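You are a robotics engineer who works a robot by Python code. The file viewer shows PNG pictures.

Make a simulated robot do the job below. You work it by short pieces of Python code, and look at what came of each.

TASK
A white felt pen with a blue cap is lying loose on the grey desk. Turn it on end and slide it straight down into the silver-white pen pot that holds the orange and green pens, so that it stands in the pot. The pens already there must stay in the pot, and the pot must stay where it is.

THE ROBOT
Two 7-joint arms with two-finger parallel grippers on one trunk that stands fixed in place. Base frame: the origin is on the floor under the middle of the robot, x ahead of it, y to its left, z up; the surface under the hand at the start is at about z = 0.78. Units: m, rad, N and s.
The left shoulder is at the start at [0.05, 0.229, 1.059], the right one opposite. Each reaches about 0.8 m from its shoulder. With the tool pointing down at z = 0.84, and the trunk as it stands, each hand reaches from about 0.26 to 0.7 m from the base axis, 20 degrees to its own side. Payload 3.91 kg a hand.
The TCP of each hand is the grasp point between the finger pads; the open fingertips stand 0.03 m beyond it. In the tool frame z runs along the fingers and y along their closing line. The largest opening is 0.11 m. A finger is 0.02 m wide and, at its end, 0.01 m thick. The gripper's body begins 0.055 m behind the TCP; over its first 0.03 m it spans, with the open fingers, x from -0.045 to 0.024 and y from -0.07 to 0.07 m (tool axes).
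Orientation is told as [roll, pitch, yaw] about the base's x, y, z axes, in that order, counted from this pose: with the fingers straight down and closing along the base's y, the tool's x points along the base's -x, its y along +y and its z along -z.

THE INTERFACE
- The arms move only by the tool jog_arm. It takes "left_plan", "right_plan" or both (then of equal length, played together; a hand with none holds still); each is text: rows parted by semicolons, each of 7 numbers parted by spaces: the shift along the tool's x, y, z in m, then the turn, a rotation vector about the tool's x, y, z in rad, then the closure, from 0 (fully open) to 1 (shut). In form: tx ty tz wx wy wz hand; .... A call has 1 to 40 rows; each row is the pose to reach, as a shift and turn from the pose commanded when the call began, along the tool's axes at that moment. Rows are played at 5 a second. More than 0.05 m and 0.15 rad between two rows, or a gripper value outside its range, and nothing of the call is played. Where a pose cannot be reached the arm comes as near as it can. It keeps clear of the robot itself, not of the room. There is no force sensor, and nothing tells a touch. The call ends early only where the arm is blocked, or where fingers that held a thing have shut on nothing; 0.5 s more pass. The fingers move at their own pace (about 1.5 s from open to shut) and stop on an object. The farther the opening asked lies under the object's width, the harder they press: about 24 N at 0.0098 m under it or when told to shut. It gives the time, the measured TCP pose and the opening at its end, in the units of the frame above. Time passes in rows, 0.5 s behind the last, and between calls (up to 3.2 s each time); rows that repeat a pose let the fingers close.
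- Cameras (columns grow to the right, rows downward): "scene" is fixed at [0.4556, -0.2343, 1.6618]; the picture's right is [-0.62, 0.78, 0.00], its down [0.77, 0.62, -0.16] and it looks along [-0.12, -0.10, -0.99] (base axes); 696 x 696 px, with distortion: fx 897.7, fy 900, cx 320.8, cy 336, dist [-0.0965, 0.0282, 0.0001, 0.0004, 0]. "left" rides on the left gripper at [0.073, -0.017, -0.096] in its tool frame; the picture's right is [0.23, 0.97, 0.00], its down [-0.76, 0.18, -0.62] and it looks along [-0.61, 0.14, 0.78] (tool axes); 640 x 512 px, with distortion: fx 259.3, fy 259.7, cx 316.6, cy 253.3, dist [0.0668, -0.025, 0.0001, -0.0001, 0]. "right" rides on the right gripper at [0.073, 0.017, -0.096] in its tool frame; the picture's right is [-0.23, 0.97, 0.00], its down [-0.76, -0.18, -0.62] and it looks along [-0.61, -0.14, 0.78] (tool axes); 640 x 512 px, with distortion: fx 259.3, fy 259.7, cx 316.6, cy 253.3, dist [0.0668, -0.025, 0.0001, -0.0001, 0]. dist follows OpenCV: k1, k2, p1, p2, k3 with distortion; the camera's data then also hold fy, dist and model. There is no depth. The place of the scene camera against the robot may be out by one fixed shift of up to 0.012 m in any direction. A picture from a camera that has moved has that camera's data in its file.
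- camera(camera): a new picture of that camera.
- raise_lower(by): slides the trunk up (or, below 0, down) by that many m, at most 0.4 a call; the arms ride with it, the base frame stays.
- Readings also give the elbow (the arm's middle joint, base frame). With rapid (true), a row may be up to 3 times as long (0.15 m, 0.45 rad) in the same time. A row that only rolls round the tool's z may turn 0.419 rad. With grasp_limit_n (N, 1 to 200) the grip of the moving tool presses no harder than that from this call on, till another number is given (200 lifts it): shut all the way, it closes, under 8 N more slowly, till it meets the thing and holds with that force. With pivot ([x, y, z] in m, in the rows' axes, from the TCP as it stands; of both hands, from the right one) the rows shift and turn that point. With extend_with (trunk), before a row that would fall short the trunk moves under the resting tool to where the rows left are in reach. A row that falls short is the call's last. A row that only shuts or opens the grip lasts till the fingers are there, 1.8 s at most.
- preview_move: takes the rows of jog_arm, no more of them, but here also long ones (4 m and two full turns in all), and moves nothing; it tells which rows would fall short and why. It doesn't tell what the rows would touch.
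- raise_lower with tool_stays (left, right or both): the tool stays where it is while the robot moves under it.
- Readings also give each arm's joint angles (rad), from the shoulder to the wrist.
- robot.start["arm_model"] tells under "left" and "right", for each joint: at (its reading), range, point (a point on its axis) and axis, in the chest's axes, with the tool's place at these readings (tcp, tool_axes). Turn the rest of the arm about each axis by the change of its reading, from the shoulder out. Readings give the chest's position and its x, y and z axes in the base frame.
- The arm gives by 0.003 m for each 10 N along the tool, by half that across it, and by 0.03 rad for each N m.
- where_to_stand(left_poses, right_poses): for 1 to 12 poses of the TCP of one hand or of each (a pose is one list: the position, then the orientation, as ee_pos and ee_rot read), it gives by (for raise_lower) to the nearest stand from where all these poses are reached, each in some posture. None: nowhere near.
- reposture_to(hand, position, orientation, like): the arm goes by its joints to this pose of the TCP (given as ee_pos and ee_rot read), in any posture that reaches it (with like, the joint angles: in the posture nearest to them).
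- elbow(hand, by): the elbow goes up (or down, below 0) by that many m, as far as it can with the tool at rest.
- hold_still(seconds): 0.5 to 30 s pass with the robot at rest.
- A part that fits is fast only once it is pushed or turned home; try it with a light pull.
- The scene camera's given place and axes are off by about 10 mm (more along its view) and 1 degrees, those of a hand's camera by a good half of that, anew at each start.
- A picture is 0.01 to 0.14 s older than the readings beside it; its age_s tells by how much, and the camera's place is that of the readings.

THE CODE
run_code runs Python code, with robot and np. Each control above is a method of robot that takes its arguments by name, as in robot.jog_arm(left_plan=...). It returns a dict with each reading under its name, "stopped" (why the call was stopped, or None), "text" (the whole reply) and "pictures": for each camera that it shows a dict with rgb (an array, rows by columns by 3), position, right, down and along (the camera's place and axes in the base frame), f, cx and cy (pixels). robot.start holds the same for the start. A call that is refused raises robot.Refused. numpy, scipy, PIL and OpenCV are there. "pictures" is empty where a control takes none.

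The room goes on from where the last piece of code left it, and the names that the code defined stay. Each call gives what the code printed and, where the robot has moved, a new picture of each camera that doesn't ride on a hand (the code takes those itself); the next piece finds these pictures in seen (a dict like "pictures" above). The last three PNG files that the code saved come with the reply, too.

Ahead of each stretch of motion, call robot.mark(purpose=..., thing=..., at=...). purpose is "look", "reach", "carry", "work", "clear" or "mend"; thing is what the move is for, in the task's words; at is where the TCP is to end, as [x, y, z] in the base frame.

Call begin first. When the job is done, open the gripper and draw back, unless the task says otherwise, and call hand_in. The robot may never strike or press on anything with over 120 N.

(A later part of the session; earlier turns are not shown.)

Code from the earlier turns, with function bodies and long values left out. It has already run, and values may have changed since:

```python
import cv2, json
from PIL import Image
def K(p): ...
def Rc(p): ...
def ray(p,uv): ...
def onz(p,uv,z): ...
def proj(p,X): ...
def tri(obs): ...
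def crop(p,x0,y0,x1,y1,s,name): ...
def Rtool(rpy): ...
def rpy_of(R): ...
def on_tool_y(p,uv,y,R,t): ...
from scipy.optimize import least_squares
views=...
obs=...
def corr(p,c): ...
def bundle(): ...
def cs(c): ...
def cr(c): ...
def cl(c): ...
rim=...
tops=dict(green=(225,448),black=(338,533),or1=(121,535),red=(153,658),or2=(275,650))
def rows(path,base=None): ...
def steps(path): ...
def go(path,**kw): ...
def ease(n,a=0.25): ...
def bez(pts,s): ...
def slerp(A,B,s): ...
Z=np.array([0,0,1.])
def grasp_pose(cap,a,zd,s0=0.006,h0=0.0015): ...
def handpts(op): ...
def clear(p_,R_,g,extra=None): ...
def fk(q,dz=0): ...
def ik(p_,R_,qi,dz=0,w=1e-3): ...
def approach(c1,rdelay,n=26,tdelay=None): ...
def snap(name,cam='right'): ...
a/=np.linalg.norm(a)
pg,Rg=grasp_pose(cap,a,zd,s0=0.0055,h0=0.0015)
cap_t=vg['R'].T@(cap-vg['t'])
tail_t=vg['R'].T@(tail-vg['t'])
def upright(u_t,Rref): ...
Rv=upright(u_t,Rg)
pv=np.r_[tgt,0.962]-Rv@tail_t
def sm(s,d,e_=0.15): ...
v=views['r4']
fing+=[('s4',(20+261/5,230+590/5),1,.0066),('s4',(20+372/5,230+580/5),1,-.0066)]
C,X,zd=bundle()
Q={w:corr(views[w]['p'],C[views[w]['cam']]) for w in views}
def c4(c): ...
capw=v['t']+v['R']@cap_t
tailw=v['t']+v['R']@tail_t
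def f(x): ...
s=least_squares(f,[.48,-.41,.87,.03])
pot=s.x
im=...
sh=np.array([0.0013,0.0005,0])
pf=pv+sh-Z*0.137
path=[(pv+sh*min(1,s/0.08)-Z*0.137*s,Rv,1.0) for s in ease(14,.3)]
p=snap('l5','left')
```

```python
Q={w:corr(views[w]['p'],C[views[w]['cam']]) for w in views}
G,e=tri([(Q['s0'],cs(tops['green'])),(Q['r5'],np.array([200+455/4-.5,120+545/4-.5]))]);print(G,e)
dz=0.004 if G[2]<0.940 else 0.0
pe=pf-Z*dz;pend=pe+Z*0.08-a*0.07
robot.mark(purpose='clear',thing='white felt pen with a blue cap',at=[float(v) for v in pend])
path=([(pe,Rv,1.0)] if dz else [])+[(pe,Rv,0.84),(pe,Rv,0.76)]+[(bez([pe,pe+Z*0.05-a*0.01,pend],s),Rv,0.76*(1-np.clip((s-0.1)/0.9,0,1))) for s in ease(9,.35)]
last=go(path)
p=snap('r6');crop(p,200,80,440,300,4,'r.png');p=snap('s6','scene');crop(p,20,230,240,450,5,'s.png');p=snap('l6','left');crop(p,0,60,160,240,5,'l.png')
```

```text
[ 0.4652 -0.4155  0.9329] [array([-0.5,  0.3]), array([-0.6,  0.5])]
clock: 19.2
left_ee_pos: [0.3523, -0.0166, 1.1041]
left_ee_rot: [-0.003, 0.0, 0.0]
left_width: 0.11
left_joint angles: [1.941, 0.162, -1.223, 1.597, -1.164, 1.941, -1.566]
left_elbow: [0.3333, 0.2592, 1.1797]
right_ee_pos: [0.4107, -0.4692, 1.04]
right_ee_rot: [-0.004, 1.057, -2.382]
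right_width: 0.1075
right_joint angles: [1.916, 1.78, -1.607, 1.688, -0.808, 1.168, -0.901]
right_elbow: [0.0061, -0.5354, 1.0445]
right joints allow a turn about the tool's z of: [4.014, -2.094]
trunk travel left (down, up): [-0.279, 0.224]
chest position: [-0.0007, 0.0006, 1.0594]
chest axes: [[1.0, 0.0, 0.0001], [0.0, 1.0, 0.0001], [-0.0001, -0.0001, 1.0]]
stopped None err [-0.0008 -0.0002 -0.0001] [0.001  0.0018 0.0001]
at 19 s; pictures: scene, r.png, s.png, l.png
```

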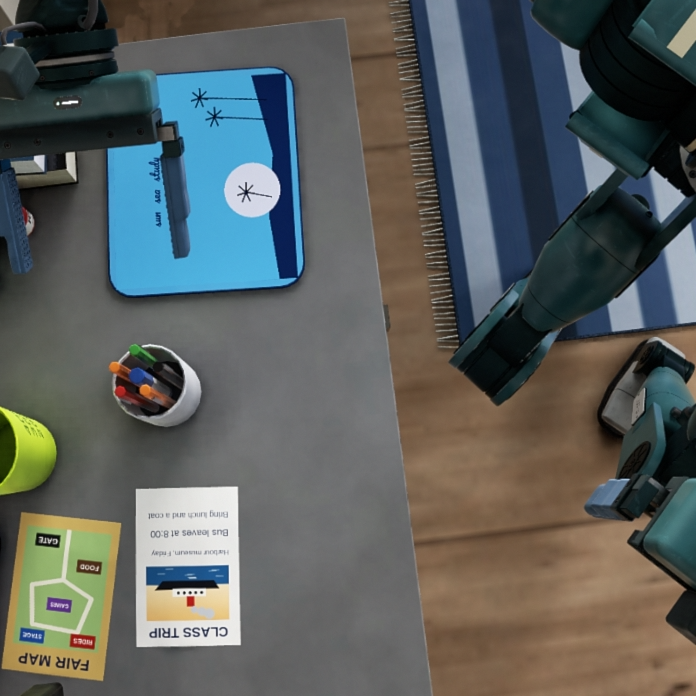

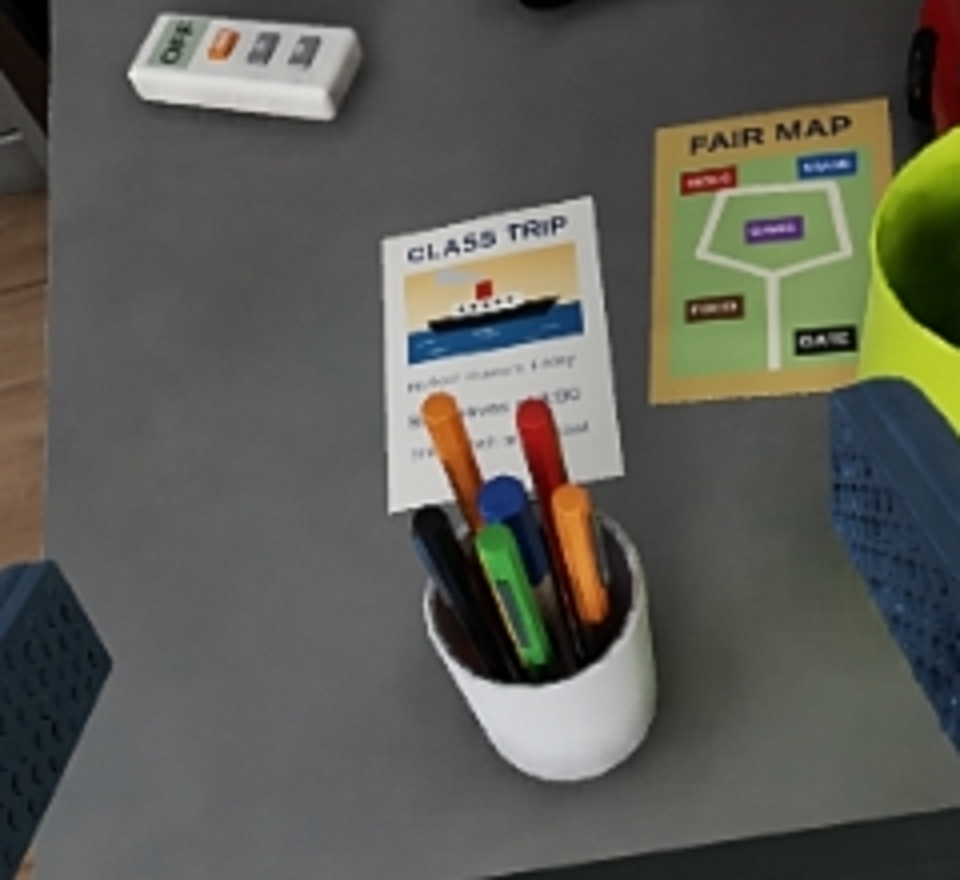

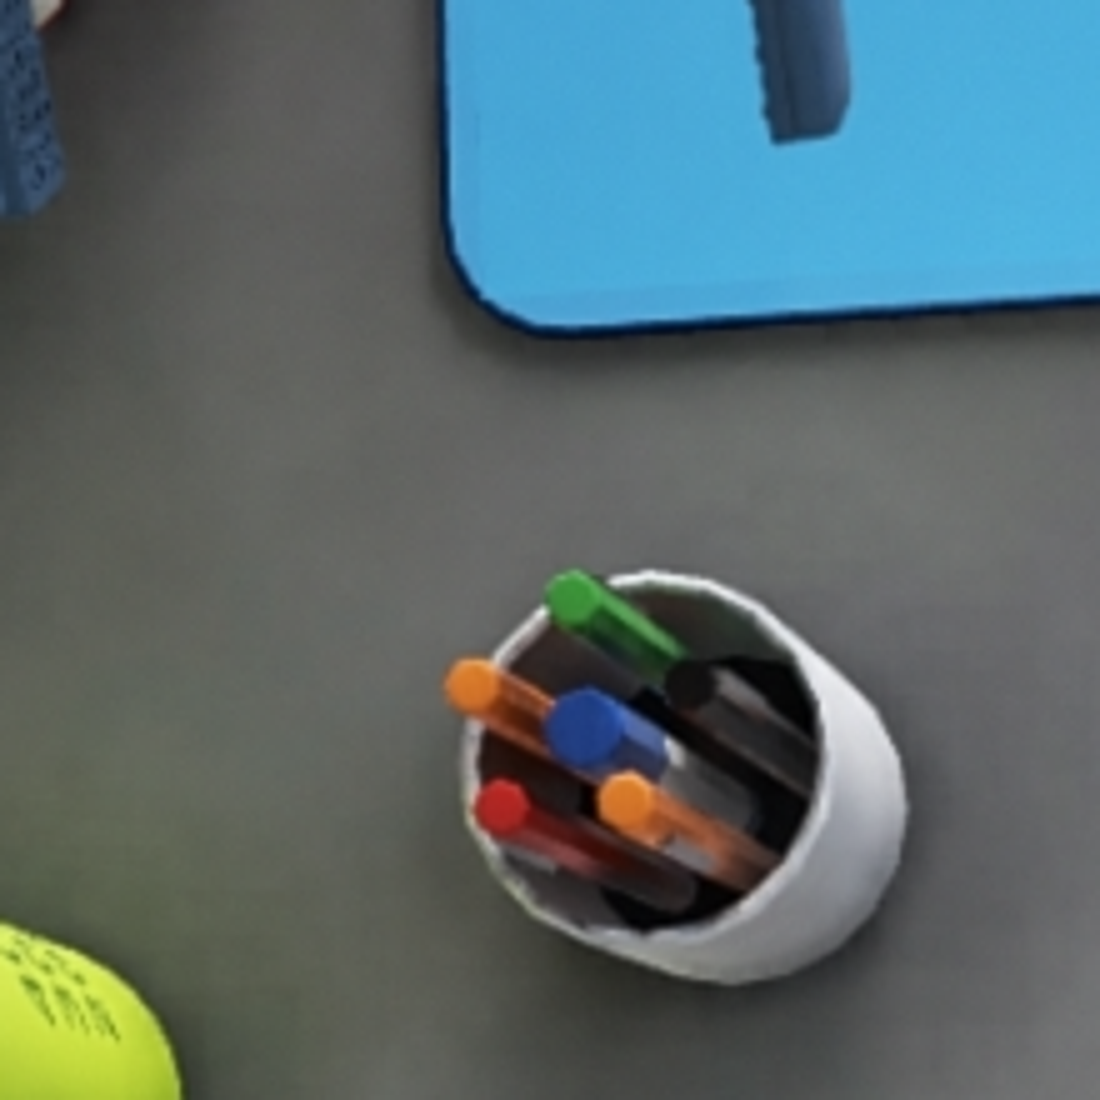

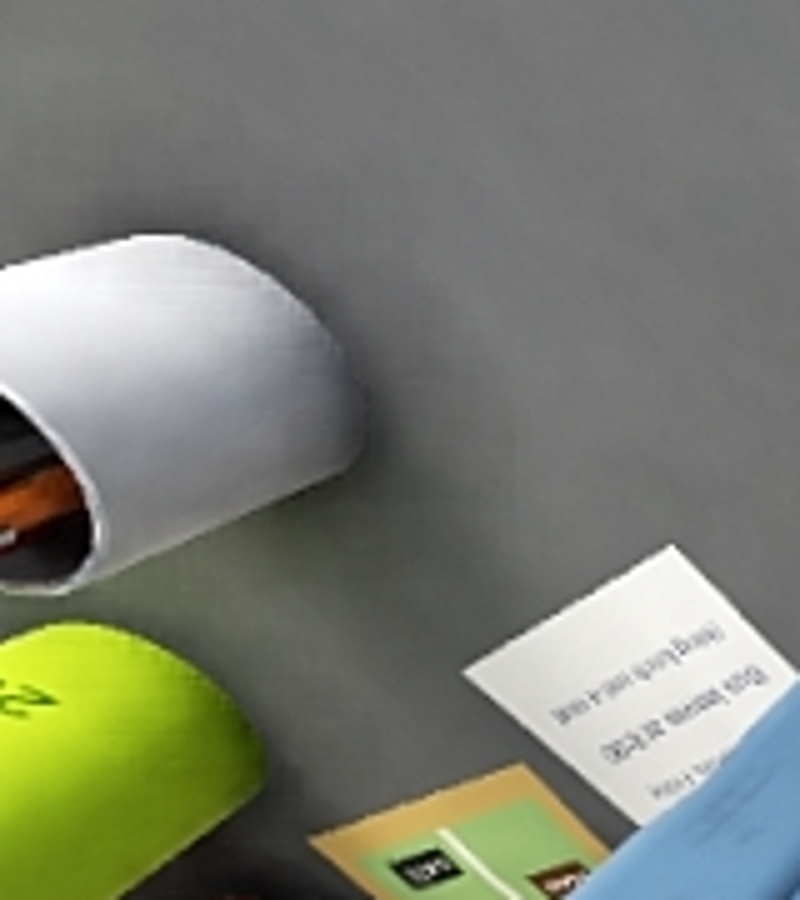

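```python
Q={w:corr(views[w]['p'],C[views[w]['cam']]) for w in views}
T,e=tri([(Q['s6'],c4((585,727))),(Q['r6'],np.array([200+502/4-.5,80+495/4-.5]))]);print(T,e,'lower end above desk',T[2]-0.139-zd)
```

```text
[ 0.4811 -0.403   0.9231] [array([-0.9,  0.4]), array([-0.7,  0.4])] lower end above desk 0.0028114104460055245
at 19 s; pictures: none, as the robot has not moved
```

Request:
hand_in()

```text
Handed in.
```

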